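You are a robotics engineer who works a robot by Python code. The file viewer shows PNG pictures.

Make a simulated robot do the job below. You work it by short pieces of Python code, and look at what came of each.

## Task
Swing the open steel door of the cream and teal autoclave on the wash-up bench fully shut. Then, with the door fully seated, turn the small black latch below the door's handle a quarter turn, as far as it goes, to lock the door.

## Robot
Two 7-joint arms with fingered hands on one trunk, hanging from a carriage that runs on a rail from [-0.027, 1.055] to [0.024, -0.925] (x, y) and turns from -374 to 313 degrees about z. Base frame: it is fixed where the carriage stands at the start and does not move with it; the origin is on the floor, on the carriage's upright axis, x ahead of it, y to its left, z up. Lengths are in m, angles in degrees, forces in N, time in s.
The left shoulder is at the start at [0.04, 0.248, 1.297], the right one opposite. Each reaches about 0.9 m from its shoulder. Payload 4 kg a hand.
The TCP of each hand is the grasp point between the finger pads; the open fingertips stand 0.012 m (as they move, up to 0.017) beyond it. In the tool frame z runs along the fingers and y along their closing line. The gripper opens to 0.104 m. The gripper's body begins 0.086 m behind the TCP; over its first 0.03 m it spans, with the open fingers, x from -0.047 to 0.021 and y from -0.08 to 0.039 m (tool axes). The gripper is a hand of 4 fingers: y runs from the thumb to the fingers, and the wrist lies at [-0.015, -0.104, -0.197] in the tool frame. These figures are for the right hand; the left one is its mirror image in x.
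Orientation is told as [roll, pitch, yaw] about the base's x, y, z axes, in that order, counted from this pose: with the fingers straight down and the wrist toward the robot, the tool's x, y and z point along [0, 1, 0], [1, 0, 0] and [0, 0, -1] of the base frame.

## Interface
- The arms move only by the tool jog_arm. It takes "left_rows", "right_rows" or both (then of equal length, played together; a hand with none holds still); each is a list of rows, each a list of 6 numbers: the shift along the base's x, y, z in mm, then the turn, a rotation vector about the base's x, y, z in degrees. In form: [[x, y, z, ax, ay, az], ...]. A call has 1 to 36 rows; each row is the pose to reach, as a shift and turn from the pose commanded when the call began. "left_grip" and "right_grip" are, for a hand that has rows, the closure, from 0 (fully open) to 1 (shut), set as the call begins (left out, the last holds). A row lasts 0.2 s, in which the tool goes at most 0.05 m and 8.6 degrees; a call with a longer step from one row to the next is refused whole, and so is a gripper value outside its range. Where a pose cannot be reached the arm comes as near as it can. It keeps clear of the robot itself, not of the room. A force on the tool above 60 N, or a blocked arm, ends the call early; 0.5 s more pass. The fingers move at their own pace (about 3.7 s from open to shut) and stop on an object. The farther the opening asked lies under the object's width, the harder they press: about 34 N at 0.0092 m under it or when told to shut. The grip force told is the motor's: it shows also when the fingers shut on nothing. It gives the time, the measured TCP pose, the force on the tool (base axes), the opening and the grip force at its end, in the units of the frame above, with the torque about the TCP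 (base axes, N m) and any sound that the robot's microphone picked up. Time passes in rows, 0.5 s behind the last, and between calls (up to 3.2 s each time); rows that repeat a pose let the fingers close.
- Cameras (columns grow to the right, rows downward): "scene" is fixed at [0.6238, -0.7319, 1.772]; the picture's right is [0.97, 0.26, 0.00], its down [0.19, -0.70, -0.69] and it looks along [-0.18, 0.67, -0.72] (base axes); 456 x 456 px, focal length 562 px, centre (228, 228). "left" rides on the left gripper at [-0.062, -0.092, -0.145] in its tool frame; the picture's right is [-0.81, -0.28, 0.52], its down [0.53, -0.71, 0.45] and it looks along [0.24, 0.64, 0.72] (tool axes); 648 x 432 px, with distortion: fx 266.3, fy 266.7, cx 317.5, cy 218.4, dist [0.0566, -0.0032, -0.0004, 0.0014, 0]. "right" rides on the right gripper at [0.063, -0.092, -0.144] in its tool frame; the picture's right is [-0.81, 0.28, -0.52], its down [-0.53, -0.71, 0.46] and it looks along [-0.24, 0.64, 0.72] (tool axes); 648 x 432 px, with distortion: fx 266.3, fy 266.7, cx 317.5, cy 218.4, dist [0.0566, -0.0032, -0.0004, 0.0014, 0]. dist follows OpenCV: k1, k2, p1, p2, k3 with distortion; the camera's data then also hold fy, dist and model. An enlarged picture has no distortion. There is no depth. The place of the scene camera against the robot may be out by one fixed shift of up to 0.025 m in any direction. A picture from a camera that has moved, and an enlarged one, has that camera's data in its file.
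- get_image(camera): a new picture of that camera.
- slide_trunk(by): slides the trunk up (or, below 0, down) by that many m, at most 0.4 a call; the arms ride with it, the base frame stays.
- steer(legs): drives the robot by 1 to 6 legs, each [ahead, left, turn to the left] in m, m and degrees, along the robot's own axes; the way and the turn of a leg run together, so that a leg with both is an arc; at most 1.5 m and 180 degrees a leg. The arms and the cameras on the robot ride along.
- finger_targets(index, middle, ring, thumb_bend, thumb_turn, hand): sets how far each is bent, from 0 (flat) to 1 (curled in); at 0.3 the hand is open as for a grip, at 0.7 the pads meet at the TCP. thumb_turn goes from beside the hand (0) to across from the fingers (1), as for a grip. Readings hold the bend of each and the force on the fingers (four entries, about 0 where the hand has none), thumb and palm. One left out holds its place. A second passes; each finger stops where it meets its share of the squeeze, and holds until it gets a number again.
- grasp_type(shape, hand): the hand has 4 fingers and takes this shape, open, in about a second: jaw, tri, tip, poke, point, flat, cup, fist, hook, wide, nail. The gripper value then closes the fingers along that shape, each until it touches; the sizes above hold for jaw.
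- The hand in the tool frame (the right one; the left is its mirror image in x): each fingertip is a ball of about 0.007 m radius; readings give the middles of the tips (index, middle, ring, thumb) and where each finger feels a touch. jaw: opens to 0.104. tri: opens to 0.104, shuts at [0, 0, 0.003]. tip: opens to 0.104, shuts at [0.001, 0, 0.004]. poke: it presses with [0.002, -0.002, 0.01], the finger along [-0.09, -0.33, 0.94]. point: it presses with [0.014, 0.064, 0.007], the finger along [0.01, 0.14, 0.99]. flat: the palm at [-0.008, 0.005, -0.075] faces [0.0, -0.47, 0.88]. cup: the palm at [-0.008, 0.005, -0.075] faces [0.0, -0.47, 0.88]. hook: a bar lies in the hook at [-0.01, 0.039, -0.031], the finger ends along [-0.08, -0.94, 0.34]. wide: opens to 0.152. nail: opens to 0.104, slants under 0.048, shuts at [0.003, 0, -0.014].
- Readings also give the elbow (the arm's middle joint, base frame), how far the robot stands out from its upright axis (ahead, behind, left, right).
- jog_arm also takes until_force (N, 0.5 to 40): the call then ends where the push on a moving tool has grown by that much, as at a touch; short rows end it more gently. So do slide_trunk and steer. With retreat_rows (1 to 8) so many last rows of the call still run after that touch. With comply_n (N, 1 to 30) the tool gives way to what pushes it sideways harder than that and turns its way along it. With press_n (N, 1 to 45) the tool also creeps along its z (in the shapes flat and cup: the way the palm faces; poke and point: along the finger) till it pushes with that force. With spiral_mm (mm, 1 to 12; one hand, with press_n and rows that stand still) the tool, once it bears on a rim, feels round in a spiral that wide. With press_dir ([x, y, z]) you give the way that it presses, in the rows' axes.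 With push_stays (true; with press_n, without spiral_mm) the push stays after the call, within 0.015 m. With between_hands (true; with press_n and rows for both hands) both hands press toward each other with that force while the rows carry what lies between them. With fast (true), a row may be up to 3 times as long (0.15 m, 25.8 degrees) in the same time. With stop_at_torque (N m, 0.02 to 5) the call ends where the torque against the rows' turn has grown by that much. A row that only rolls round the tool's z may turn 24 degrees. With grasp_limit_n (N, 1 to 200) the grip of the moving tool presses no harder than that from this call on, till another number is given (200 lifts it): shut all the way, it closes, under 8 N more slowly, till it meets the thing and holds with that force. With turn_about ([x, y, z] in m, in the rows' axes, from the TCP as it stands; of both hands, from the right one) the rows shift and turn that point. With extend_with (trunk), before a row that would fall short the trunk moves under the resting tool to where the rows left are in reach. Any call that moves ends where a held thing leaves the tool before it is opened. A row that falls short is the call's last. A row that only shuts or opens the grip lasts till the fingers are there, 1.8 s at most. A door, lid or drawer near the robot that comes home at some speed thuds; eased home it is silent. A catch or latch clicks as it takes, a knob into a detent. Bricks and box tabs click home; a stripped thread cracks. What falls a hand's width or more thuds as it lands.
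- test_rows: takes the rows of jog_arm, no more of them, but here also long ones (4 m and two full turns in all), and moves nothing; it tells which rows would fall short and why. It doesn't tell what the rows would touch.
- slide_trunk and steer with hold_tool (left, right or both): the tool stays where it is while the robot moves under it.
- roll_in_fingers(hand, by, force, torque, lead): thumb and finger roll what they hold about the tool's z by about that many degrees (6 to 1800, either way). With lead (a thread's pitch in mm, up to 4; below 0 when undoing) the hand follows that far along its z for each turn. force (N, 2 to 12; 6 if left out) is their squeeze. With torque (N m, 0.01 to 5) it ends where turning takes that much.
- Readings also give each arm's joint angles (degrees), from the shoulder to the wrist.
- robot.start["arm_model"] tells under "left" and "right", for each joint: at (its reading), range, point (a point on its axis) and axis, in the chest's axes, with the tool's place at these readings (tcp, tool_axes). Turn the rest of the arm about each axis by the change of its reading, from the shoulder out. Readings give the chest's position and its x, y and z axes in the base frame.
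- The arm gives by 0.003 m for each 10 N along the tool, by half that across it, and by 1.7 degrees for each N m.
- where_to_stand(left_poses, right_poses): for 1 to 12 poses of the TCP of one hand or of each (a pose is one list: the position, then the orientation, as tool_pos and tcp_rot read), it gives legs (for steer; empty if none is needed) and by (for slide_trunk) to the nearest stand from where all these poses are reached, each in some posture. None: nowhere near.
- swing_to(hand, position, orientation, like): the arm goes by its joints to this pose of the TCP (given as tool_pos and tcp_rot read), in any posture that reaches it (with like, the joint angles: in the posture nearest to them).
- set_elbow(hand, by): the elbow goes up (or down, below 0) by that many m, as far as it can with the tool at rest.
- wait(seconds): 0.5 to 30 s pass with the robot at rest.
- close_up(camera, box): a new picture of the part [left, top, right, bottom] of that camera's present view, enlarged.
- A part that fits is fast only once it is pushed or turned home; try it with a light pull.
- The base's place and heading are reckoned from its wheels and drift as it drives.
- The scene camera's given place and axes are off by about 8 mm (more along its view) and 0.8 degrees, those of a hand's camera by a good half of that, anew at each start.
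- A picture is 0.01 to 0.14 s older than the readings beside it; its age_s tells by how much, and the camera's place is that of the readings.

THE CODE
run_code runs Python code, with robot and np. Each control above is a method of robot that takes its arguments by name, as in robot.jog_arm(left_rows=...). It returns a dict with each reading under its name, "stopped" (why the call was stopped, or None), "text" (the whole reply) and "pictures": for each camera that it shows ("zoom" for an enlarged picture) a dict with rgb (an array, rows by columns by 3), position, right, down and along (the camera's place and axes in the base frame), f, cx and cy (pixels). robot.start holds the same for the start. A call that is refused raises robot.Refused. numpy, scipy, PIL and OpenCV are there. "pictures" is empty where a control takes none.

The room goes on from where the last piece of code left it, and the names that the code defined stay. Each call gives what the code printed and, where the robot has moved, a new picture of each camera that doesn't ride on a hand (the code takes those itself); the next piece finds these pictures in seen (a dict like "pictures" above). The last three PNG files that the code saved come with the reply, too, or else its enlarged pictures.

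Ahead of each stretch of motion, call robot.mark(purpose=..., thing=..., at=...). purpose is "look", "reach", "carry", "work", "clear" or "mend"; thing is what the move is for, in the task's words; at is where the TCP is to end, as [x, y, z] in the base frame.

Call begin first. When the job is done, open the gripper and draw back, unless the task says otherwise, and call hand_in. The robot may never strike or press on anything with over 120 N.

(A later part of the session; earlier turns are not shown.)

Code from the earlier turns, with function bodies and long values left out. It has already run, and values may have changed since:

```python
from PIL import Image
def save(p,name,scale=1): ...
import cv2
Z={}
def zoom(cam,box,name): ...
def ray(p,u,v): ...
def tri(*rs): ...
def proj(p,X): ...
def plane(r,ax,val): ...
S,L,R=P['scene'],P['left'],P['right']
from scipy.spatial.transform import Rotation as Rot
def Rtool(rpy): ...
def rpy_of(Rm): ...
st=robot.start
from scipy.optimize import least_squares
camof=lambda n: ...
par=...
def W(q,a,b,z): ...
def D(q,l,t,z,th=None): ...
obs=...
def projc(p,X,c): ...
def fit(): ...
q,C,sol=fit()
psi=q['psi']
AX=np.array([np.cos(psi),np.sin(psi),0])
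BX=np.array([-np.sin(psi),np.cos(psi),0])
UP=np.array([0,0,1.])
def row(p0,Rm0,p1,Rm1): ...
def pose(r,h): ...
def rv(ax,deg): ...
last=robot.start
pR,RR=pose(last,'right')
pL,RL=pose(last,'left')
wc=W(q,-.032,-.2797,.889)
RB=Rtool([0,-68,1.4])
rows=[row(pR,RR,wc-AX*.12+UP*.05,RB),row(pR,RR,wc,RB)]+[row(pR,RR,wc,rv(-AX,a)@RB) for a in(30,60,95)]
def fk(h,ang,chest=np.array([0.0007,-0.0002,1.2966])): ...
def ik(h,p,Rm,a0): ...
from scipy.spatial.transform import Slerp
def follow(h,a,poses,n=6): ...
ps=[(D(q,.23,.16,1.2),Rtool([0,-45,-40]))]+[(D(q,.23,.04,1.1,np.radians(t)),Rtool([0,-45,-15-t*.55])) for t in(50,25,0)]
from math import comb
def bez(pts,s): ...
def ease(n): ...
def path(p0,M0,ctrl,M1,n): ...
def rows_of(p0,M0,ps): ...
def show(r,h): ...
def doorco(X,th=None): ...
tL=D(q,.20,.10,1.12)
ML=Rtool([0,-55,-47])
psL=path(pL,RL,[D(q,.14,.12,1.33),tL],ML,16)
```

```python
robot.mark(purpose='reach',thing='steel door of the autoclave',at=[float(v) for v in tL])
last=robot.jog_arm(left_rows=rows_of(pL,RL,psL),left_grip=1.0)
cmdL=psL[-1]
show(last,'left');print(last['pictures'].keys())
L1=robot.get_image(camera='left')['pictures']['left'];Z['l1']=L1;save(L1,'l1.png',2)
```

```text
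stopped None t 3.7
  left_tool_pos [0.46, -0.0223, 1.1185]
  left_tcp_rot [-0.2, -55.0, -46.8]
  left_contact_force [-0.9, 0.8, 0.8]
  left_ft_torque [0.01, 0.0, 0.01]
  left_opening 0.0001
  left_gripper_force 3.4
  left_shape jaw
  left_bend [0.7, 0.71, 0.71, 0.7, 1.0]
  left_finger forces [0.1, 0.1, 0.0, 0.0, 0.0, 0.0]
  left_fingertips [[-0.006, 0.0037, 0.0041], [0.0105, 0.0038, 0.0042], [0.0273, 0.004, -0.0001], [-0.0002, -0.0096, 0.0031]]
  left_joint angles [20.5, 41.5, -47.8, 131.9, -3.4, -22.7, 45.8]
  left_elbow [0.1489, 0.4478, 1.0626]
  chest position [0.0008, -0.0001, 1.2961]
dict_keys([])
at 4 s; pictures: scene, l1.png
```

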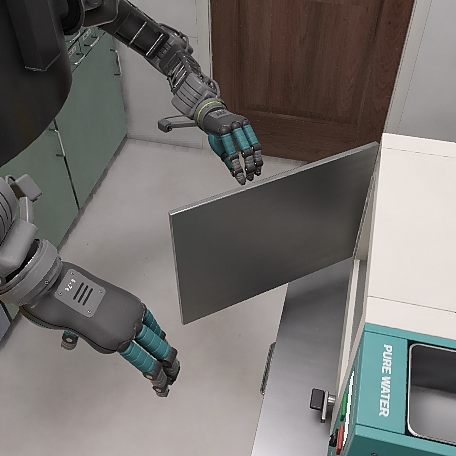

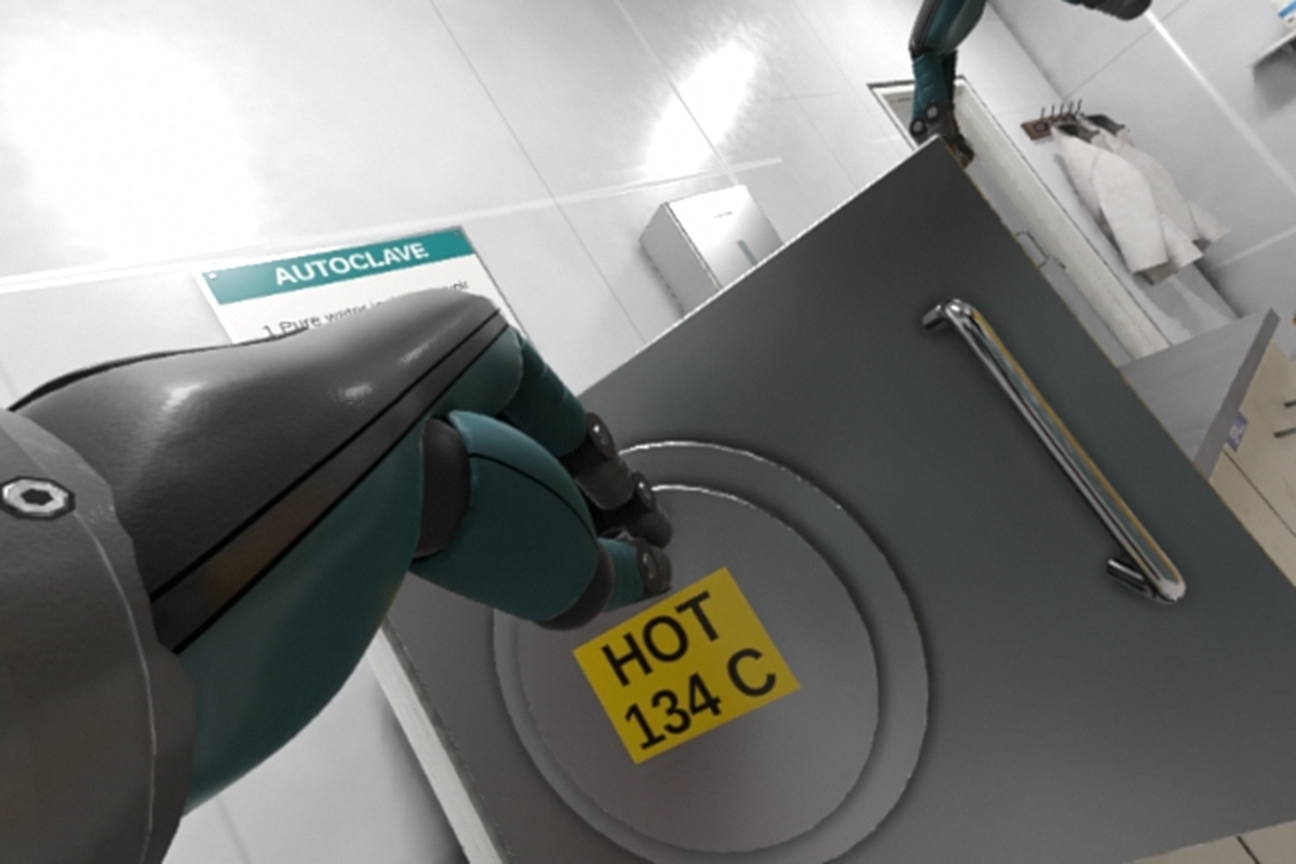

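```python
zoom('left',[440,130,620,320],'l_handle')
zoom('left',[80,100,260,190],'l_sign')
def rayc(n,u,v):
    p=Z[n];c=C[camof(n)];o,d=ray(p,u,v);M=np.array([p['right'],p['down'],p['along']])
    return o+M.T@c[:3],M.T@Rot.from_rotvec(-c[3:]).apply(M@d)
def ondoor(r,t,th=None):
    o,d=r;a=doorco(o,th);b=doorco(o+d,th);s=(t-a[1])/(b[1]-a[1]);return (a+(b-a)*s).round(4)
print('corner',ondoor(rayc('l1',938/2,136/2),q['dt']))
print('up base',ondoor(rayc('l1',930/2,321/2),q['dt']),'low base',ondoor(rayc('l1',1113/2,566/2),q['dt']))
for t in(.03,.04,.05): print(t,ondoor(rayc('l1',957/2,311/2),t),ondoor(rayc('l1',1172/2,592/2),t))
print('boss',ondoor(rayc('l1',928/2,700/2),.018),ondoor(rayc('l1',850/2,515/2),.018),ondoor(rayc('l1',670/2,441/2),.018))
```

```text
l_handle (436, 648, 3) {'position': array([0.2983, 0.0593, 1.1269]), 'right': array([-0.4111, -0.7476, -0.5215]), 'down': array([ 0.3643,  0.3896, -0.8459]), 'along': array([ 0.8356, -0.5378,  0.1122]), 'f': 624.3, 'cx': -90.5, 'cy': 203.0, 'age_s': 0.031}
l_sign (436, 648, 3) {'position': array([0.2983, 0.0593, 1.1269]), 'right': array([-0.4111, -0.7476, -0.5215]), 'down': array([ 0.3643,  0.3896, -0.8459]), 'along': array([ 0.8356, -0.5378,  0.1122]), 'f': 1001.9, 'cx': 861.8, 'cy': 488.8, 'age_s': 0.031}
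corner [0.3681 0.0085 1.1941]
up base [0.3272 0.0085 1.1306] low base [0.3268 0.0085 1.0113]
0.03 [0.3313 0.03   1.1283] [0.331  0.03   1.0058]
0.04 [0.3285 0.04   1.1284] [0.3282 0.04   1.0109]
0.05 [0.3257 0.05   1.1284] [0.3254 0.05   1.016 ]
boss [0.2391 0.018  0.9952] [0.2556 0.018  1.0767] [0.2047 0.018  1.1476]
at 4 s; pictures: l_handle.png, l_sign.png
```

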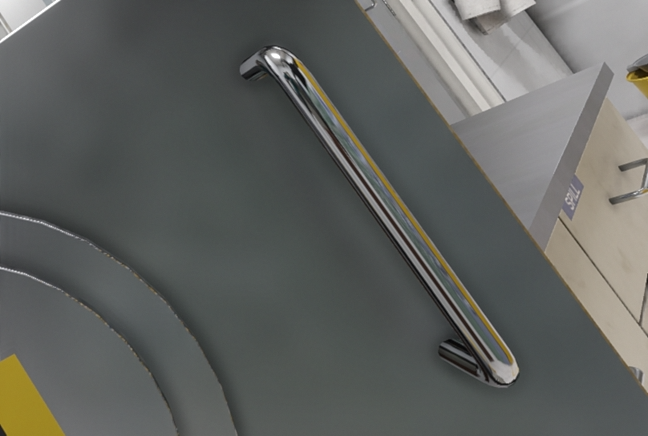

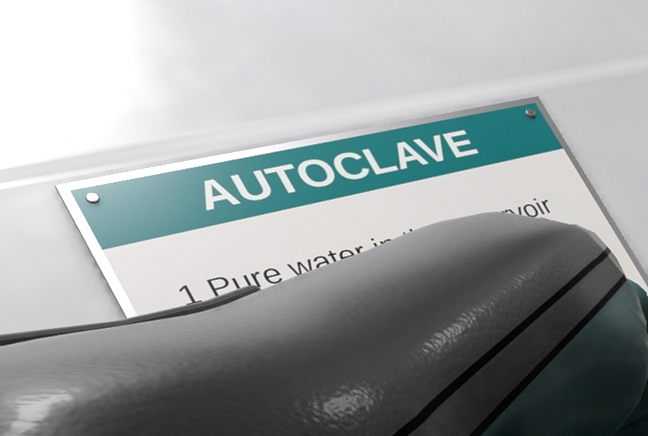

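```python
th0=np.degrees(q['th'])
def pushpose(th,t=.059):
    M=Rtool([0,-60,-20-th/th0*38])
    return D(q,.327,t,1.09,np.radians(th))-M@np.array([.002,0,0]),M
pL,RL=cmdL
tp,Mp=pushpose(th0,.069)
psL=path(pL,RL,[D(q,.327,.11,1.095),tp],Mp,9)
for p,M in psL: print(doorco(p).round(3))
arc=[pushpose(t) for t in(th0,40,30,20,10,0,-2)]
follow('left',last['left_joint angles'],[psL[4],psL[-1]]+arc)
print(robot.test_rows(left_rows=rows_of(pL,RL,psL+arc))['text'])
```

```text
[0.213 0.101 1.117]
[0.235 0.102 1.113]
[0.261 0.102 1.108]
[0.285 0.099 1.102]
[0.305 0.095 1.098]
[0.318 0.088 1.094]
[0.326 0.08  1.092]
[0.328 0.074 1.091]
[0.329 0.069 1.09 ]
[ 13.  32. -55. 133. -14. -21.  41.] 0.0 elbow [0.121 0.397 1.018] wrist [0.264 0.09  1.114]
[ 16.  28. -58. 126. -13. -15.  41.] 0.0 elbow [0.138 0.377 1.013] wrist [0.279 0.064 1.098]
[ 17.  26. -59. 125. -13. -15.  41.] 0.0 elbow [0.145 0.369 1.013] wrist [0.285 0.057 1.098]
[ 15.  12. -57. 116. -21. -21.  38.] 0.0 elbow [0.138 0.291 0.989] wrist [ 0.294 -0.005  1.098]
[ 12.  -2. -54. 105. -32. -22.  37.] 0.0 elbow [0.127 0.212 0.984] wrist [ 0.313 -0.065  1.098]
[ 10. -17. -47.  92. -46. -18.  39.] 0.0 elbow [0.113 0.132 1.001] wrist [ 0.341 -0.119  1.098]
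[ 19. -23. -46.  76. -71. -24.  66.] 0.0 elbow [0.157 0.101 1.03 ] wrist [ 0.378 -0.166  1.098]
[ 41. -23. -59.  57. -69. -41.  89.] 0.01 elbow [0.241 0.097 1.088] wrist [ 0.42  -0.207  1.098]
[ 47. -23. -65.  52. -64. -46.  94.] 0.0 elbow [0.26  0.096 1.11 ] wrist [ 0.429 -0.214  1.098]
every row is in reach
left fingertips at the last pose, as now bent (base frame): [[0.64, -0.305, 1.09], [0.645, -0.289, 1.091], [0.647, -0.273, 1.093], [0.635, -0.297, 1.08]]
at 4 s; pictures: scene
```

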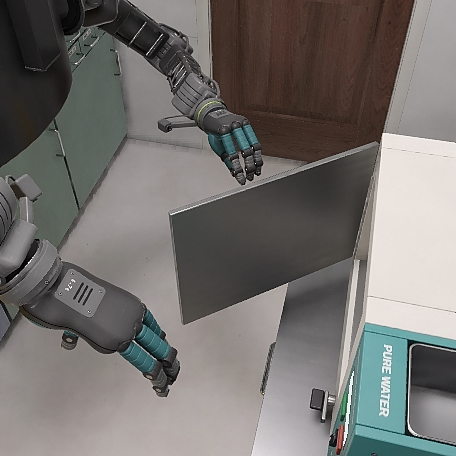

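```python
robot.mark(purpose='reach',thing="door's handle",at=[float(v) for v in tp])
last=robot.jog_arm(left_rows=rows_of(pL,RL,psL))
cmdL=psL[-1]
show(last,'left');print(tp)
L2=robot.get_image(camera='left')['pictures']['left'];Z['l2']=L2
im=cv2.resize(np.asarray(L2['rgb']).astype(np.uint8),None,fx=2,fy=2,interpolation=cv2.INTER_CUBIC)
for z in(1.011,1.05,1.09,1.13):
    for t in(.0085,.042):
        u=projc(L2,D(q,.327,t,z),C['left'])*2;cv2.circle(im,(int(u[0]),int(u[1])),3,(255,0,0),-1)
Image.fromarray(im).save('l2.png')
```

```text
stopped None t 6.0
  left_tool_pos [0.3847, -0.1327, 1.0889]
  left_tcp_rot [0.2, -60.1, -58.0]
  left_contact_force [-0.3, -0.2, -0.4]
  left_ft_torque [0.0, 0.0, -0.01]
  left_opening 0.0001
  left_gripper_force 2.8
  left_shape jaw
  left_bend [0.7, 0.71, 0.71, 0.71, 1.0]
  left_finger forces [0.0, 0.1, 0.1, 0.1, 0.0, 0.0]
  left_fingertips [[-0.0066, 0.0037, 0.004], [0.0114, 0.0016, 0.0026], [0.0273, 0.004, -0.0001], [0.0007, -0.0058, 0.0024]]
  left_joint angles [16.2, 28.0, -58.5, 126.2, -14.7, -15.0, 42.1]
  left_elbow [0.137, 0.376, 1.0134]
  chest position [0.0007, -0.0002, 1.2963]
[ 0.38393019 -0.13282203  1.09      ]
at 6 s; pictures: scene, l2.png
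```

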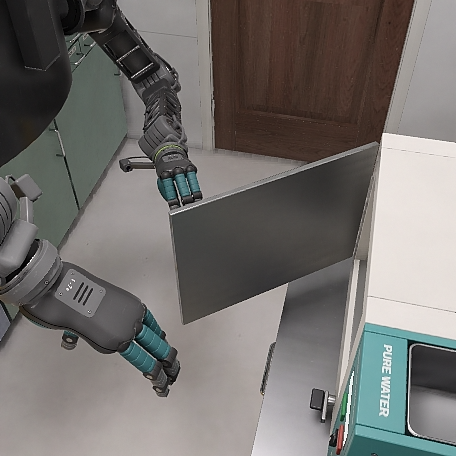

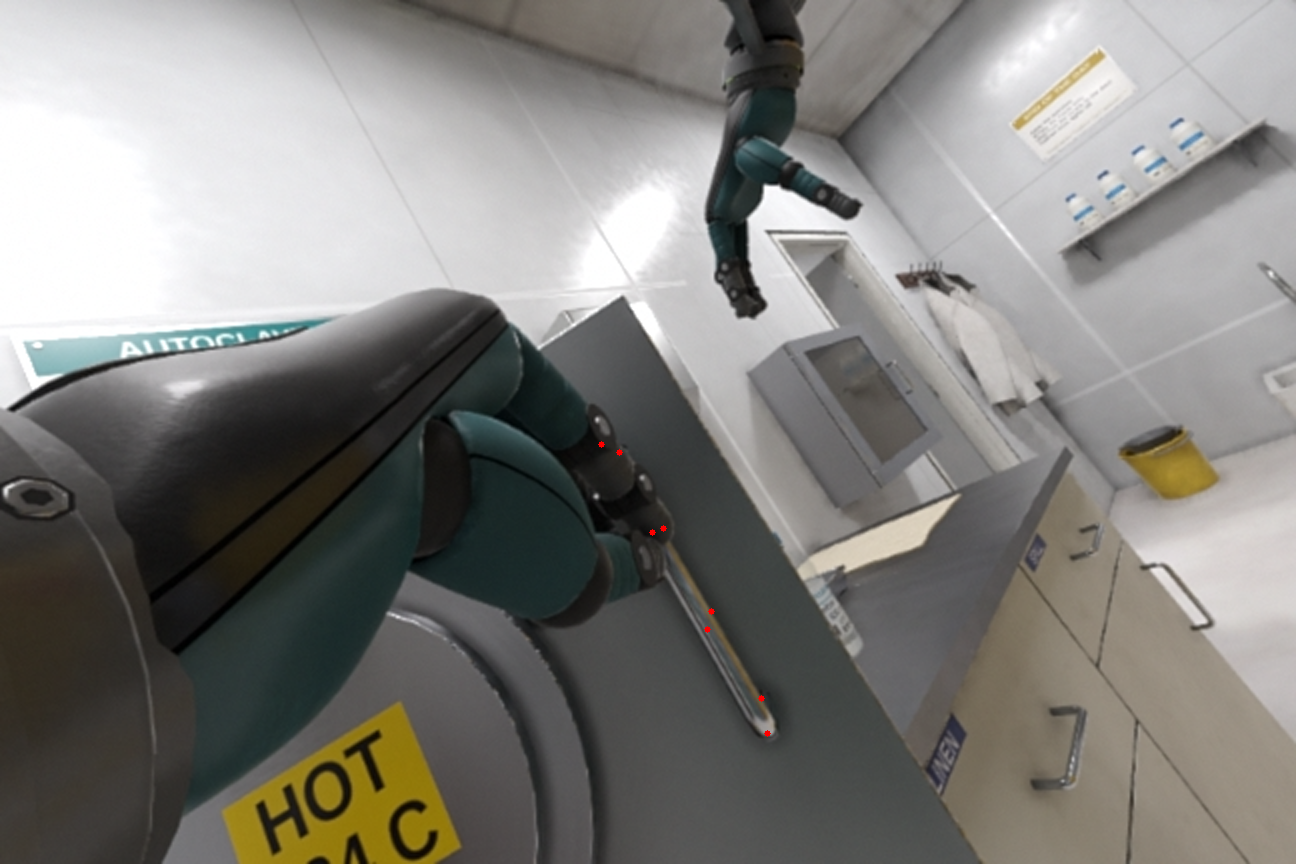

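```python
def pushpose(th,t=.059):
    M=Rtool([0,-60,-23-th/th0*35])
    return D(q,.326,t,1.09,np.radians(th))-M@np.array([.002,0,0]),M
pL,RL=cmdL
psL=[]
for s in ease(30):
    a=th0+1.75+(4-th0-1.75)*s
    psL.append(pushpose(min(a,th0),.059+max(0,a-th0)/1.75*.01))
robot.mark(purpose='work',thing='steel door of the autoclave',at=[float(v) for v in psL[-1][0]])
last=robot.jog_arm(left_rows=rows_of(pL,RL,psL))
cmdL=psL[-1]
print(last['text']);print(cmdL[0])
L3=robot.get_image(camera='left')['pictures']['left'];Z['l3']=L3;save(L3,'l3.png',2)
R3=robot.get_image(camera='right')['pictures']['right'];Z['r3']=R3;save(R3,'r3.png',2)
zoom('scene',[256,256,456,456],'s3');
```

```text
t: 14.0
left_tool_pos: [0.6032, -0.2911, 1.0901]
left_tcp_rot: [0.1, -60.0, -25.7]
left_contact_force: [0.7, -0.1, 0.1]
left_ft_torque: [0.03, 0.03, -0.01]
left_opening: 0.0001
left_gripper_force: 34.0
left_shape: jaw
left_bend: [0.72, 0.71, 0.71, 0.76, 1.0]
left_finger forces: [0.1, 0.0, 0.0, 0.0, 0.0, 0.0]
left_fingertips: [[-0.0068, -0.0005, 0.0025], [0.0114, 0.0016, 0.0026], [0.0273, 0.0031, 0.0], [0.0008, 0.0073, -0.0034]]
left_joint angles: [59.8, -11.0, -87.6, 66.7, -42.4, -53.7, 100.5]
left_elbow: [0.3138, 0.1585, 1.1383]
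right_tool_pos: [0.4334, -0.466, 1.2332]
right_tcp_rot: [0.0, 0.0, 0.0]
right_contact_force: [-0.1, -0.3, 0.0]
right_ft_torque: [-0.02, 0.0, 0.01]
right_opening: 0.104
right_gripper_force: 0.0
right_shape: jaw
right_bend: [0.3, 0.3, 0.3, 0.3, 0.97]
right_finger forces: [0.1, 0.0, 0.0, 0.0, 0.0, 0.1]
right_fingertips: [[0.0063, 0.0584, 0.0031], [-0.0113, 0.0591, 0.0045], [-0.0286, 0.0591, -0.0008], [-0.0008, -0.0589, 0.0017]]
right_joint angles: [40.8, 113.6, -29.5, 119.5, 100.6, -57.5, 19.3]
right_elbow: [-0.0181, -0.5528, 1.4029]
left joints allow a turn about the tool's z of: [140.0, -30.0]
trunk travel left (down, up): [-0.419, 0.344]
robot x, y, heading: [0.0008, -0.0021, 0.2]
stands out: [0.627, 0.094, 0.315, 0.625]
chest position: [-0.0008, -0.0001, 1.2963]
chest axes: [[1.0, -0.0002, 0.0], [0.0002, 1.0, 0.0002], [0.0, -0.0002, 1.0]]
[ 0.60174732 -0.29162655  1.09      ]
s3 (456, 456, 3) {'position': array([ 0.6238, -0.7319,  1.772 ]), 'right': array([0.9663, 0.2575, 0.    ]), 'down': array([ 0.1861, -0.6983, -0.6912]), 'along': array([-0.178 ,  0.6679, -0.7227]), 'f': 1280.9, 'cx': -63.8, 'cy': -63.8, 'age_s': 0.04}
at 15 s; pictures: scene, l3.png, r3.png, s3.png
```

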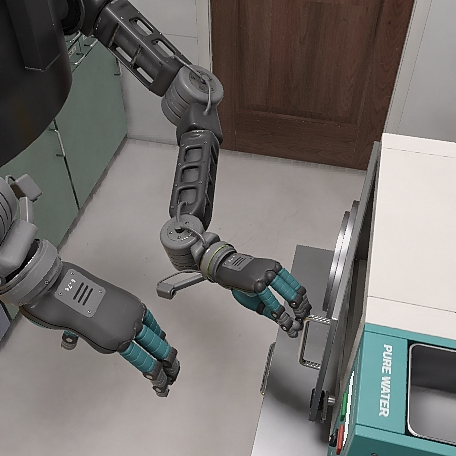

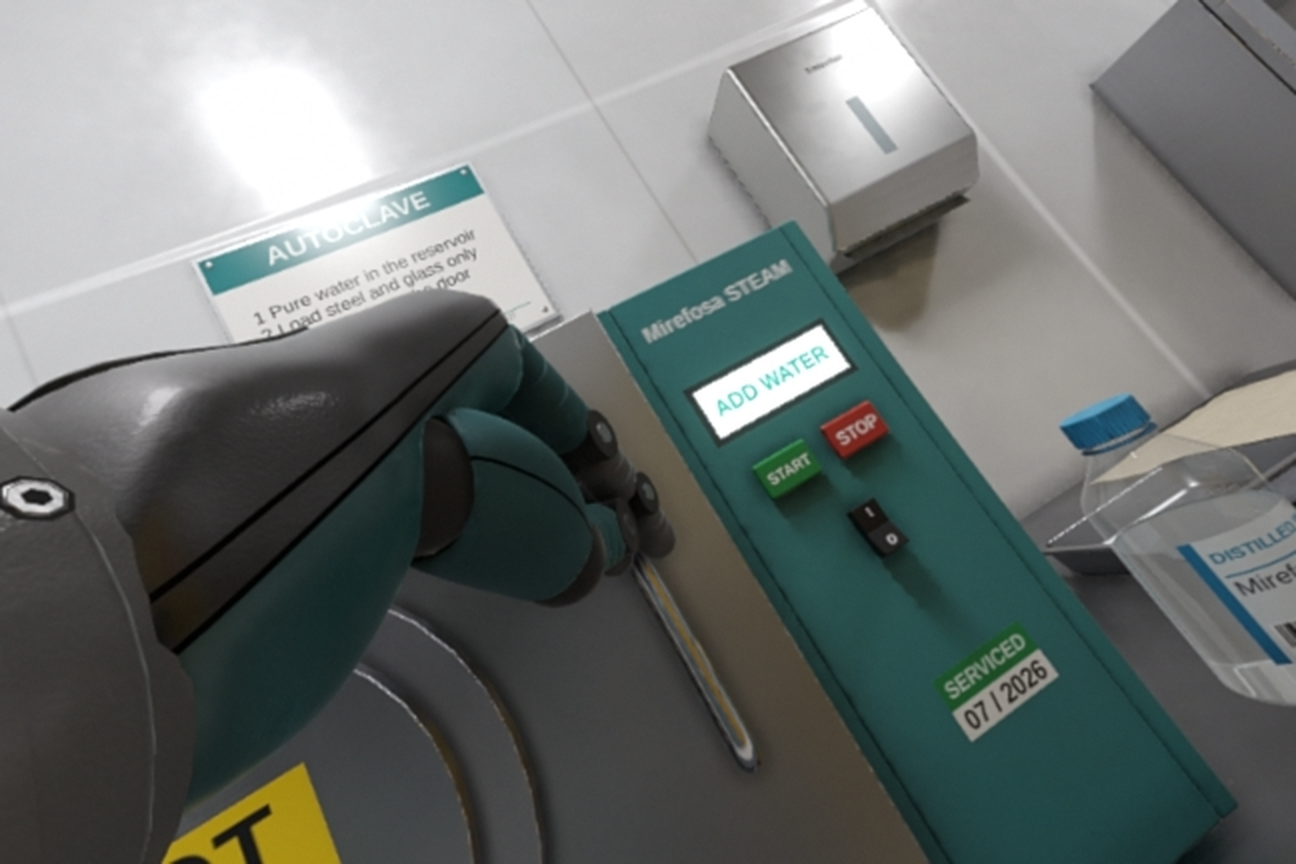

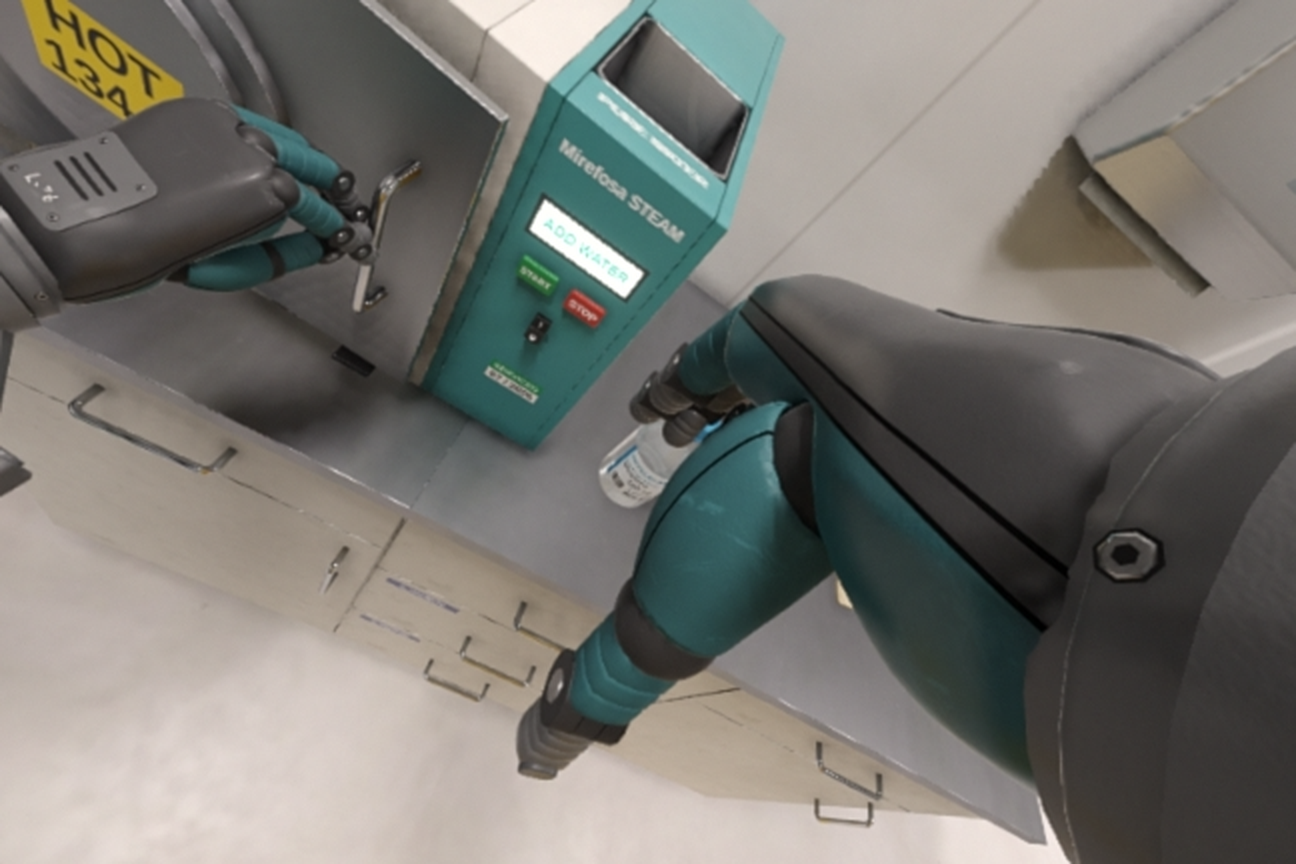

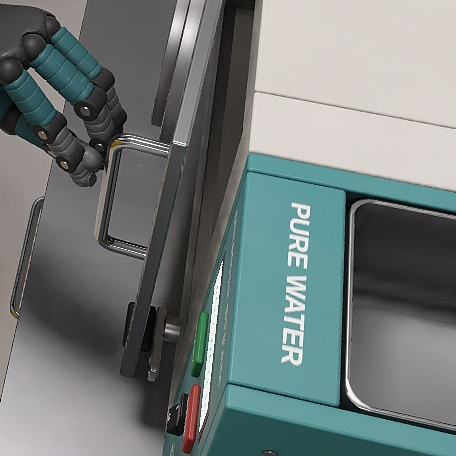

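```python
pL,RL=cmdL
ds=[3,7,11,14,17,19,21,22.5,24,25.5,27,28.5,30,31.5,33]
rows=[[float(d*AX[0]),float(d*AX[1])*0,0,0,0,0] for d in ds]
robot.mark(purpose='work',thing='steel door of the autoclave',at=[float(v) for v in pL+AX*.026])
last=robot.jog_arm(left_rows=rows,until_force=8)
print(last['text'])
zoom('scene',[320,280,396,356],'s4a');zoom('scene',[290,365,366,441],'s4b');zoom('scene',[256,256,456,456],'s4');
```

```text
t: 18.0
left_tool_pos: [0.6352, -0.2907, 1.0892]
left_tcp_rot: [0.1, -60.0, -25.7]
left_contact_force: [0.3, -0.5, -0.4]
left_ft_torque: [-0.02, -0.01, 0.03]
left_opening: 0.0006
left_gripper_force: 2.9
left_shape: jaw
left_bend: [0.7, 0.72, 0.71, 0.65, 1.0]
left_finger forces: [0.0, 0.1, 0.0, 0.0, 0.0, 0.0]
left_fingertips: [[-0.0106, 0.0001, 0.0029], [0.0112, 0.0002, 0.0035], [0.0273, 0.0031, 0.0], [0.0006, 0.0011, -0.0053]]
left_joint angles: [61.1, -13.3, -86.3, 58.8, -44.1, -48.6, 104.1]
left_elbow: [0.3106, 0.1447, 1.1479]
right_tool_pos: [0.4335, -0.4661, 1.2333]
right_tcp_rot: [0.0, 0.0, 0.0]
right_contact_force: [-0.2, -0.3, -0.1]
right_ft_torque: [0.0, -0.03, 0.01]
right_opening: 0.104
right_gripper_force: 0.0
right_shape: jaw
right_bend: [0.3, 0.3, 0.3, 0.3, 0.97]
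right_finger forces: [0.0, 0.0, 0.0, 0.1, 0.1, 0.0]
right_fingertips: [[0.0063, 0.0584, 0.0031], [-0.0113, 0.0591, 0.0045], [-0.0286, 0.0591, -0.0008], [-0.0008, -0.0589, 0.0017]]
right_joint angles: [40.8, 113.6, -29.5, 119.5, 100.6, -57.5, 19.3]
right_elbow: [-0.0125, -0.5527, 1.4012]
left joints allow a turn about the tool's z of: [130.0, -30.0]
trunk travel left (down, up): [-0.419, 0.344]
robot x, y, heading: [0.0008, -0.0021, 0.2]
stands out: [0.659, 0.094, 0.316, 0.626]
chest position: [-0.0008, -0.0002, 1.2963]
chest axes: [[1.0, 0.0, 0.0], [0.0, 1.0, 0.0], [0.0, 0.0, 1.0]]
heard: click
s4a (456, 456, 3) {'position': array([ 0.6238, -0.7319,  1.772 ]), 'right': array([0.9663, 0.2575, 0.    ]), 'down': array([ 0.1861, -0.6983, -0.6912]), 'along': array([-0.178 ,  0.6679, -0.7227]), 'f': 3370.9, 'cx': -552.0, 'cy': -312.0, 'age_s': 0.034}
s4b (456, 456, 3) {'position': array([ 0.6238, -0.7319,  1.772 ]), 'right': array([0.9663, 0.2575, 0.    ]), 'down': array([ 0.1861, -0.6983, -0.6912]), 'along': array([-0.178 ,  0.6679, -0.7227]), 'f': 3370.9, 'cx': -372.0, 'cy': -822.0, 'age_s': 0.034}
s4 (456, 456, 3) {'position': array([ 0.6238, -0.7319,  1.772 ]), 'right': array([0.9663, 0.2575, 0.    ]), 'down': array([ 0.1861, -0.6983, -0.6912]), 'along': array([-0.178 ,  0.6679, -0.7227]), 'f': 1280.9, 'cx': -63.8, 'cy': -63.8, 'age_s': 0.034}
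at 18 s; pictures: scene, s4a.png, s4b.png, s4.png
```

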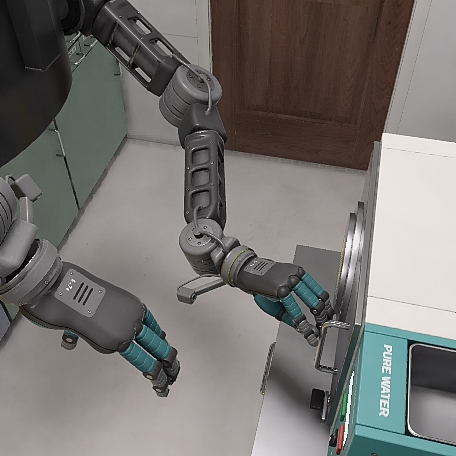

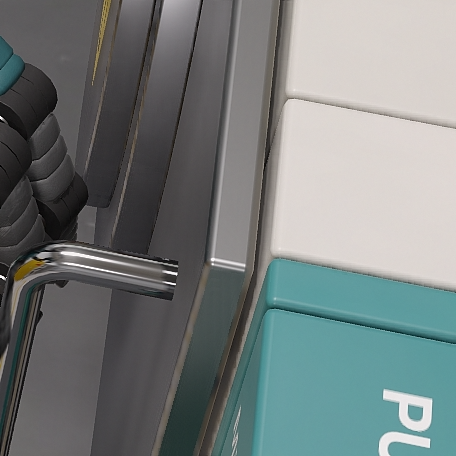

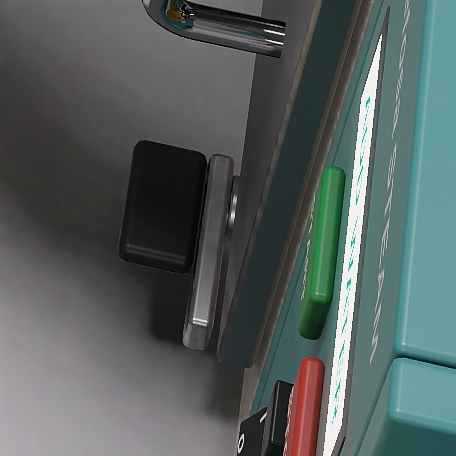

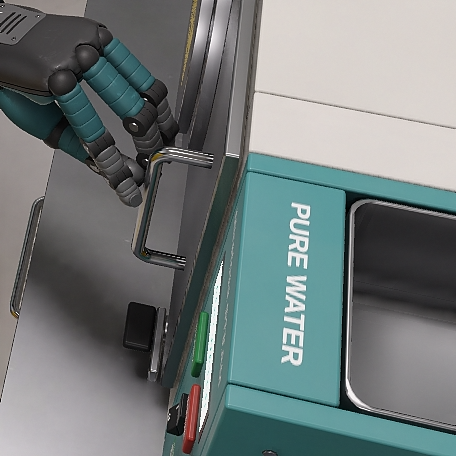

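```python
cmdL=(cmdL[0]+np.array([.033,0,0]),cmdL[1])
def bodyco(X):
    o=W(q,0,0,0);return np.array([(X-o)@AX,(X-o)@BX,X[2]]).round(4)
print('top outer/inner',bodyco(plane(rayc('s4a',207,263),2,q['dz1'])),bodyco(plane(rayc('s4a',246,267),2,q['dz1'])))
print('bottom outer/inner',bodyco(plane(rayc('s4b',218,361),2,q['dz0'])),bodyco(plane(rayc('s4b',251,366),2,q['dz0'])))
print('tongue',bodyco(plane(rayc('s4b',192,322),2,q['tz'])),bodyco(plane(rayc('s4b',213,324),2,q['tz'])))
print('wing',bodyco(plane(rayc('s4b',119,250),2,q['wz']-.003)),bodyco(plane(rayc('s4b',193,260),2,q['wz']-.003)))
zoom('scene',[340,115,416,191],'s4c')
zoom('right',[140,145,230,205],'r4')
L4=robot.get_image(camera='left')['pictures']['left'];Z['l4']=L4;save(L4,'l4.png',2)
```

```text
top outer/inner [-0.011  -0.3297  1.1921] [-0.0032 -0.3288  1.1921]
bottom outer/inner [-0.0111 -0.3305  0.9102] [-0.0026 -0.3298  0.9102]
tongue [-0.0184 -0.3148  0.8965] [-0.0129 -0.314   0.8965]
wing [-0.0403 -0.2955  0.8896] [-0.0201 -0.2936  0.8896]
s4c (456, 456, 3) {'position': array([ 0.6238, -0.7319,  1.772 ]), 'right': array([0.9663, 0.2575, 0.    ]), 'down': array([ 0.1861, -0.6983, -0.6912]), 'along': array([-0.178 ,  0.6679, -0.7227]), 'f': 3370.9, 'cx': -672.0, 'cy': 678.0, 'age_s': 0.034}
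r4 (436, 648, 3) {'position': array([ 0.3408, -0.4041,  1.3779]), 'right': array([ 0.2759, -0.8099,  0.5178]), 'down': array([-0.7121, -0.534 , -0.4558]), 'along': array([ 0.6456, -0.2429, -0.724 ]), 'f': 1950.4, 'cx': 1278.4, 'cy': 531.5, 'age_s': 0.02}
at 18 s; pictures: s4c.png, r4.png, l4.png
```

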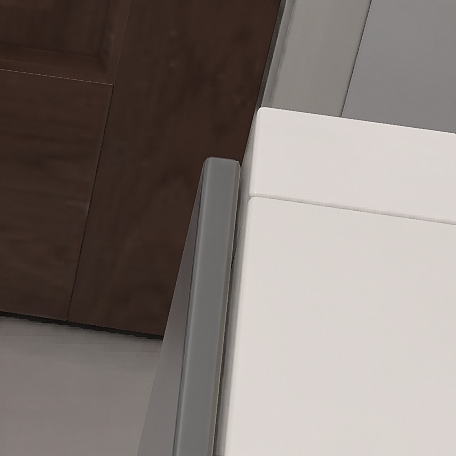

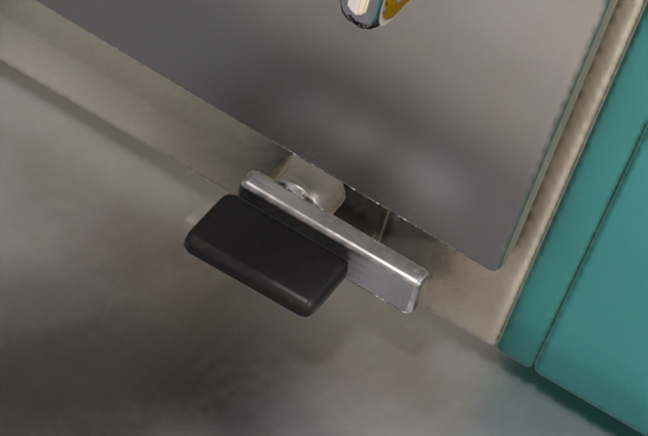

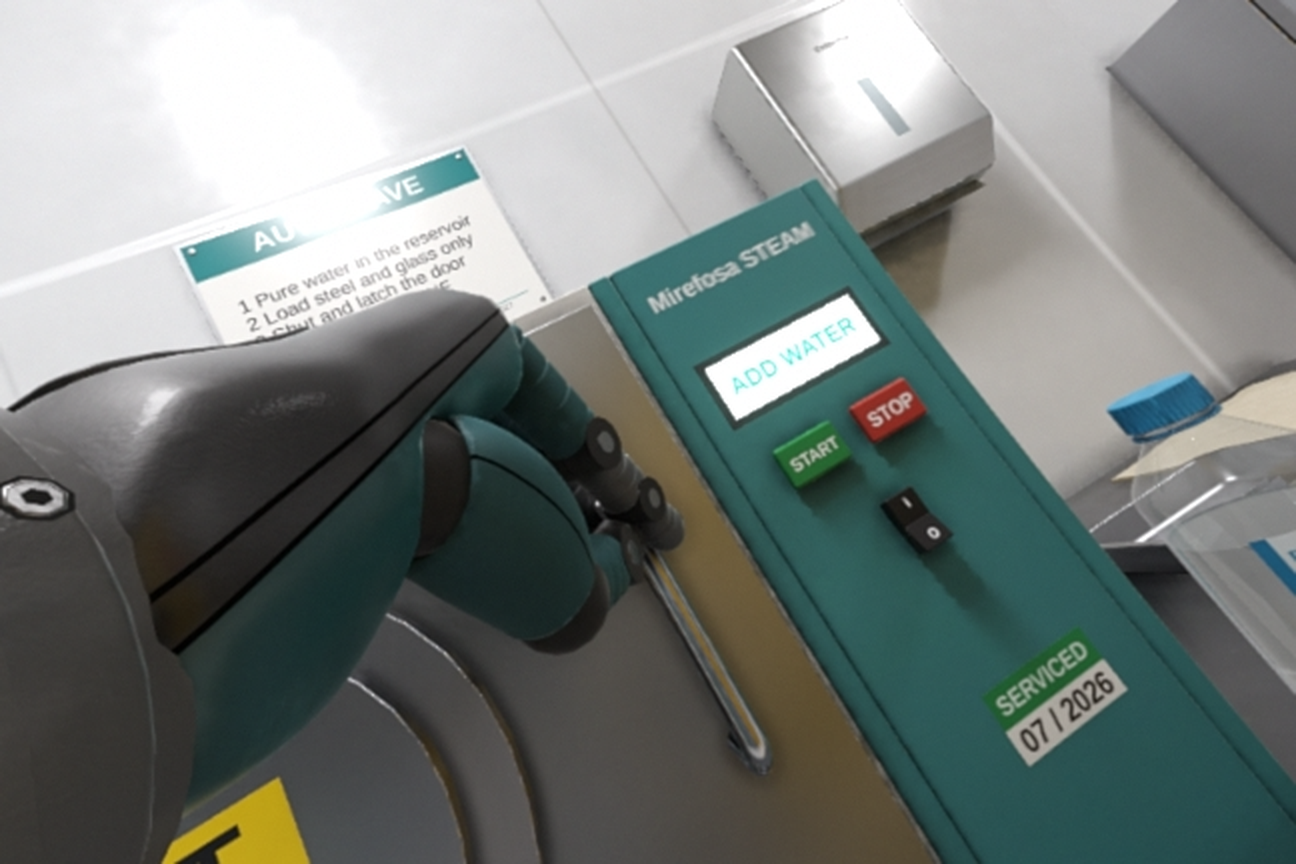

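```python
print('hinge side',bodyco(plane(rayc('s4c',206,158),2,q['dz1'])),bodyco(plane(rayc('s4c',240,161),2,q['dz1'])))
def toolray(p,tp_,rpy,u,v):
    o,d=ray(p,u,v);M=Rtool(rpy);return M.T@(o-np.array(tp_)),M.T@d
for nm,(u,v) in dict(base_low=(412,570),meta_low=(490,608),mcp_low=(560,630),mcp=(585,585),prox_low=(625,606),ip=(657,570),ip_low=(655,596),pip=(598,437),dip=(645,495),tip=(655,525)).items():
    print('shut',nm,plane(toolray(L1,[0.46,-0.0223,1.1185],[-0.2,-55,-46.8],u/2,v/2),0,-.003 if nm not in('ip','pip','dip') else (-.008 if nm=='ip' else -.014)))
for nm,(u,v) in dict(base_low=(405,582),meta_low=(480,640),mcp_low=(555,688),prox_low=(610,725),ip_low=(635,750),tip=(705,762)).items():
    print('open',nm,plane(toolray(L,st['left_tool_pos'],st['left_tcp_rot'],u/2,v/2),0,-.003))
for nm,(u,v) in dict(wrist_th=(795,95),heel=(793,128),tbase=(745,155),meta_back=(775,147),mcp=(790,175),mcp_back=(798,161),ip=(828,195),tip=(850,209),fmcp=(725,222),fpip=(725,282),ftip=(750,308)).items():
    o,d=rayc('l2',u/2,v/2);M=Rtool([0,0,0]);print('right side view',nm,plane((M.T@(o-pR),M.T@d),0,.003))
```

```text
hinge side [-0.011   0.0396  1.1921] [-0.0019  0.0405  1.1921]
shut base_low [-0.003  -0.0419 -0.0919]
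shut meta_low [-0.003  -0.0443 -0.0753]
shut mcp_low [-0.003  -0.0444 -0.0555]
shut mcp [-0.003  -0.0304 -0.0418]
shut prox_low [-0.003  -0.0315 -0.0244]
shut ip [-0.008  -0.0183 -0.0075]
shut ip_low [-0.003  -0.0231 -0.0033]
shut pip [-0.014   0.0166 -0.0326]
shut dip [-0.014   0.0044 -0.0113]
shut tip [-0.003   0.0114  0.0178]
open base_low [-0.003  -0.0451 -0.0932]
open meta_low [-0.003  -0.0515 -0.0785]
open mcp_low [-0.003  -0.0571 -0.0606]
open prox_low [-0.003  -0.0622 -0.045 ]
open ip_low [-0.003  -0.0663 -0.0378]
open tip [-0.003  -0.0678 -0.0064]
right side view wrist_th [ 0.003  -0.0749 -0.0987]
right side view heel [ 0.003  -0.0605 -0.0819]
right side view tbase [ 0.003  -0.0191 -0.1016]
right side view meta_back [ 0.003  -0.0419 -0.0838]
right side view mcp [ 0.003  -0.0387 -0.0569]
right side view mcp_back [ 0.003  -0.0495 -0.0597]
right side view ip [ 0.003  -0.0524 -0.0205]
right side view tip [ 0.003  -0.0588  0.0006]
right side view fmcp [ 0.003   0.0293 -0.0753]
right side view fpip [ 0.003   0.063  -0.0345]
right side view ftip [0.003  0.0565 0.002 ]
at 18 s; pictures: none, as the robot has not moved
```

```python
print('bottle',plane(rayc('r0',632/2,475/2),2,q['zB']))
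pL,RL=cmdL
pR,RR=np.array([0.4335,-0.4661,1.2333]),Rtool([0,0,0])
RB=Rtool([0,-72,np.degrees(psi)])
preR=W(q,-.075,-.2785,.899)
psR=path(pR,RR,[np.array([.45,-.43,1.02]),W(q,-.17,-.285,.92),preR],RB,20)
restL=np.array([.50,-.07,1.10]);MLr=Rtool([0,-30,-38])
psL=path(pL,RL,[pL+np.array([-.11,.02,0]),np.array([.50,-.10,1.10]),restL],MLr,14);psL+= [psL[-1]]*6
hp=np.array([[0,0,0],[0,.06,0],[0,-.06,0],[-.015,0,-.09],[-.015,-.104,-.197],[.063,-.092,-.144],[-.015,-.06,-.14]])
aL,aR=np.array(last['left_joint angles']),np.array(last['right_joint angles'])
for (a,A),(b,B) in list(zip(psL,psR))[::2]+[(psL[-1],psR[-1])]:
    aL,_=ik('left',a,A,aL);aR,e=ik('right',b,B,aR)
    ja,jb=fk('left',aL)[2],fk('right',aR)[2]
    X=np.vstack([a+(hp*[-1,1,1])@A.T,np.linspace(ja[3],ja[5],5)]);Y=np.vstack([b+hp@B.T,np.linspace(jb[3],jb[5],5)])
    print(b.round(3),round(np.linalg.norm(X[:,None]-Y[None],axis=2).min(),3),aR.round())
camL=dict(L,position=restL+MLr@[-.062,-.092,-.145],right=MLr@[-.81,-.28,.52],down=MLr@[.53,-.71,.45],along=MLr@[.24,.64,.72])
print('latch in left cam',proj(camL,wc)*2)
print(robot.test_rows(left_rows=rows_of(pL,RL,psL),right_rows=rows_of(pR,RR,psR))['text'])
```

```text
bottle [ 0.7508 -0.6039  0.8493]
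[ 0.434 -0.464  1.222] 0.237 [ 42. 115. -32. 121.  99. -54.  20.]
[ 0.439 -0.455  1.182] 0.212 [ 42. 117. -41. 127.  91. -42.  26.]
[ 0.447 -0.438  1.129] 0.198 [ 45. 114. -54. 132.  65. -31.  44.]
[ 0.461 -0.412  1.072] 0.206 [ 55. 107. -75. 134.  23. -29.  74.]
[ 0.482 -0.38   1.018] 0.235 [ 53.  97. -87. 132. -20. -36. 106.]
[ 0.507 -0.346  0.973] 0.256 [ 47.  84. -90. 124. -44. -48. 122.]
[ 0.536 -0.317  0.94 ] 0.259 [ 43.  71. -92. 113. -58. -58. 130.]
[ 0.564 -0.296  0.918] 0.257 [ 41.  61. -92. 101. -67. -65. 136.]
[ 0.59  -0.285  0.906] 0.26 [ 41.  53. -93.  89. -74. -70. 142.]
[ 0.608 -0.281  0.9  ] 0.263 [ 41.  48. -93.  81. -78. -73. 146.]
[ 0.613 -0.28   0.899] 0.265 [ 41.  46. -93.  78. -79. -74. 147.]
latch in left cam [853.57339092 501.22617523]
every row is in reach
left fingertips at the last pose, as now bent (base frame): [[0.496, -0.078, 1.097], [0.508, -0.062, 1.097], [0.519, -0.05, 1.101], [0.5, -0.067, 1.104]]
right fingertips at the last pose, as now bent (base frame): [[0.633, -0.274, 0.953], [0.635, -0.291, 0.954], [0.632, -0.308, 0.955], [0.596, -0.281, 0.842]]
at 18 s; pictures: scene
```

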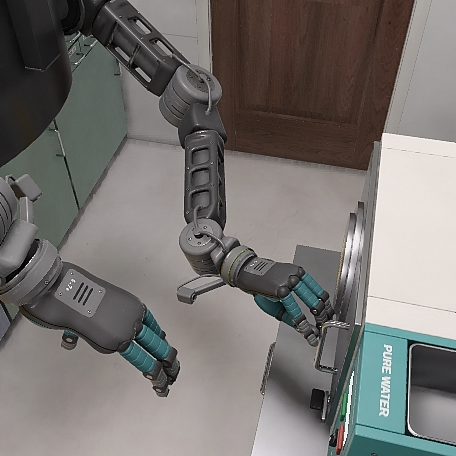

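```python
robot.mark(purpose='reach',thing='small black latch',at=[float(v) for v in preR])
last=robot.jog_arm(left_rows=rows_of(pL,RL,psL),right_rows=rows_of(pR,RR,psR),left_grip=0.0,right_grip=0.74)
cmdL=psL[-1];cmdR=psR[-1]
print(last['text']);print(preR)
def overlay(p,cam,pts,name,sc=2):
    im=cv2.resize(np.asarray(p['rgb']).astype(np.uint8),None,fx=sc,fy=sc,interpolation=cv2.INTER_CUBIC)
    for X in pts:
        u=projc(p,X,C[cam])*sc;cv2.circle(im,(int(round(u[0])),int(round(u[1]))),2,(255,0,0),-1)
    Image.fromarray(im).save(name+'.png')
wing=[W(q,a,b,q['wz']) for a in(q['wa0'],q['wa1']) for b in(q['wb0'],q['wb1'])]
def tips(r,h): 
    p,M=pose(r,h);return [p+M@np.array(t) for t in r[h+'_fingertips']]
Z['r5']=robot.get_image(camera='right')['pictures']['right'];overlay(Z['r5'],'right',wing+tips(last,'right'),'r5')
Z['l5']=robot.get_image(camera='left')['pictures']['left'];overlay(Z['l5'],'left',wing+tips(last,'right'),'l5')
overlay(zoom('scene',[236,326,366,456],'s5'),'scene',wing+tips(last,'right'),'s5')
print([bodyco(t) for t in tips(last,'right')])
```

```text
t: 22.4
left_tool_pos: [0.5012, -0.0696, 1.0992]
left_tcp_rot: [0.1, -30.2, -37.9]
left_contact_force: [-0.6, -0.6, 0.1]
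left_ft_torque: [0.03, -0.01, -0.01]
left_opening: 0.0988
left_gripper_force: 0.1
left_shape: jaw
left_bend: [0.3, 0.3, 0.3, 0.34, 0.97]
left_finger forces: [0.1, 0.1, 0.0, 0.0, 0.1, 0.0]
left_fingertips: [[-0.0057, 0.0588, 0.0029], [0.0109, 0.0591, 0.0038], [0.0267, 0.0594, 0.0], [0.0003, -0.0602, 0.0007]]
left_joint angles: [70.2, 34.6, -84.3, 122.3, 15.1, -54.3, 66.7]
left_elbow: [0.3087, 0.4068, 1.2026]
right_tool_pos: [0.6126, -0.2795, 0.9001]
right_tcp_rot: [0.0, -71.9, 1.5]
right_contact_force: [0.5, -0.4, 0.3]
right_ft_torque: [0.0, -0.03, -0.02]
right_opening: 0.027
right_gripper_force: 0.0
right_shape: jaw
right_bend: [0.6, 0.6, 0.59, 0.6, 1.0]
right_finger forces: [0.0, 0.0, 0.0, 0.0, 0.1, 0.0]
right_fingertips: [[0.0056, 0.02, 0.0043], [-0.0118, 0.0205, 0.0037], [-0.027, 0.0218, 0.0003], [-0.0007, -0.0207, 0.003]]
right_joint angles: [43.4, 46.0, -96.8, 78.1, -76.8, -75.1, 147.9]
right_elbow: [0.2099, -0.4597, 1.1169]
left joints allow a turn about the tool's z of: [50.0, -80.0]
right joints allow a turn about the tool's z of: [200.0, -270.0]
trunk travel left (down, up): [-0.419, 0.344]
robot x, y, heading: [0.0008, -0.0021, 0.2]
stands out: [0.632, 0.094, 0.473, 0.532]
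chest position: [0.0001, 0.0015, 1.2963]
chest axes: [[1.0, 0.0, -0.0001], [0.0, 1.0, 0.0], [0.0001, 0.0, 1.0]]
[ 0.61275844 -0.28026081  0.899     ]
s5 (456, 456, 3) {'position': array([ 0.6238, -0.7319,  1.772 ]), 'right': array([0.9663, 0.2575, 0.    ]), 'down': array([ 0.1861, -0.6983, -0.6912]), 'along': array([-0.178 ,  0.6679, -0.7227]), 'f': 1970.7, 'cx': -28.1, 'cy': -343.8, 'age_s': 0.041}
[array([-0.0648, -0.2721,  0.9178]), array([-0.0652, -0.2895,  0.9184]), array([-0.068 , -0.3047,  0.9207]), array([-0.0787, -0.2784,  0.8795])]
at 22 s; pictures: scene, r5.png, l5.png, s5.png
```

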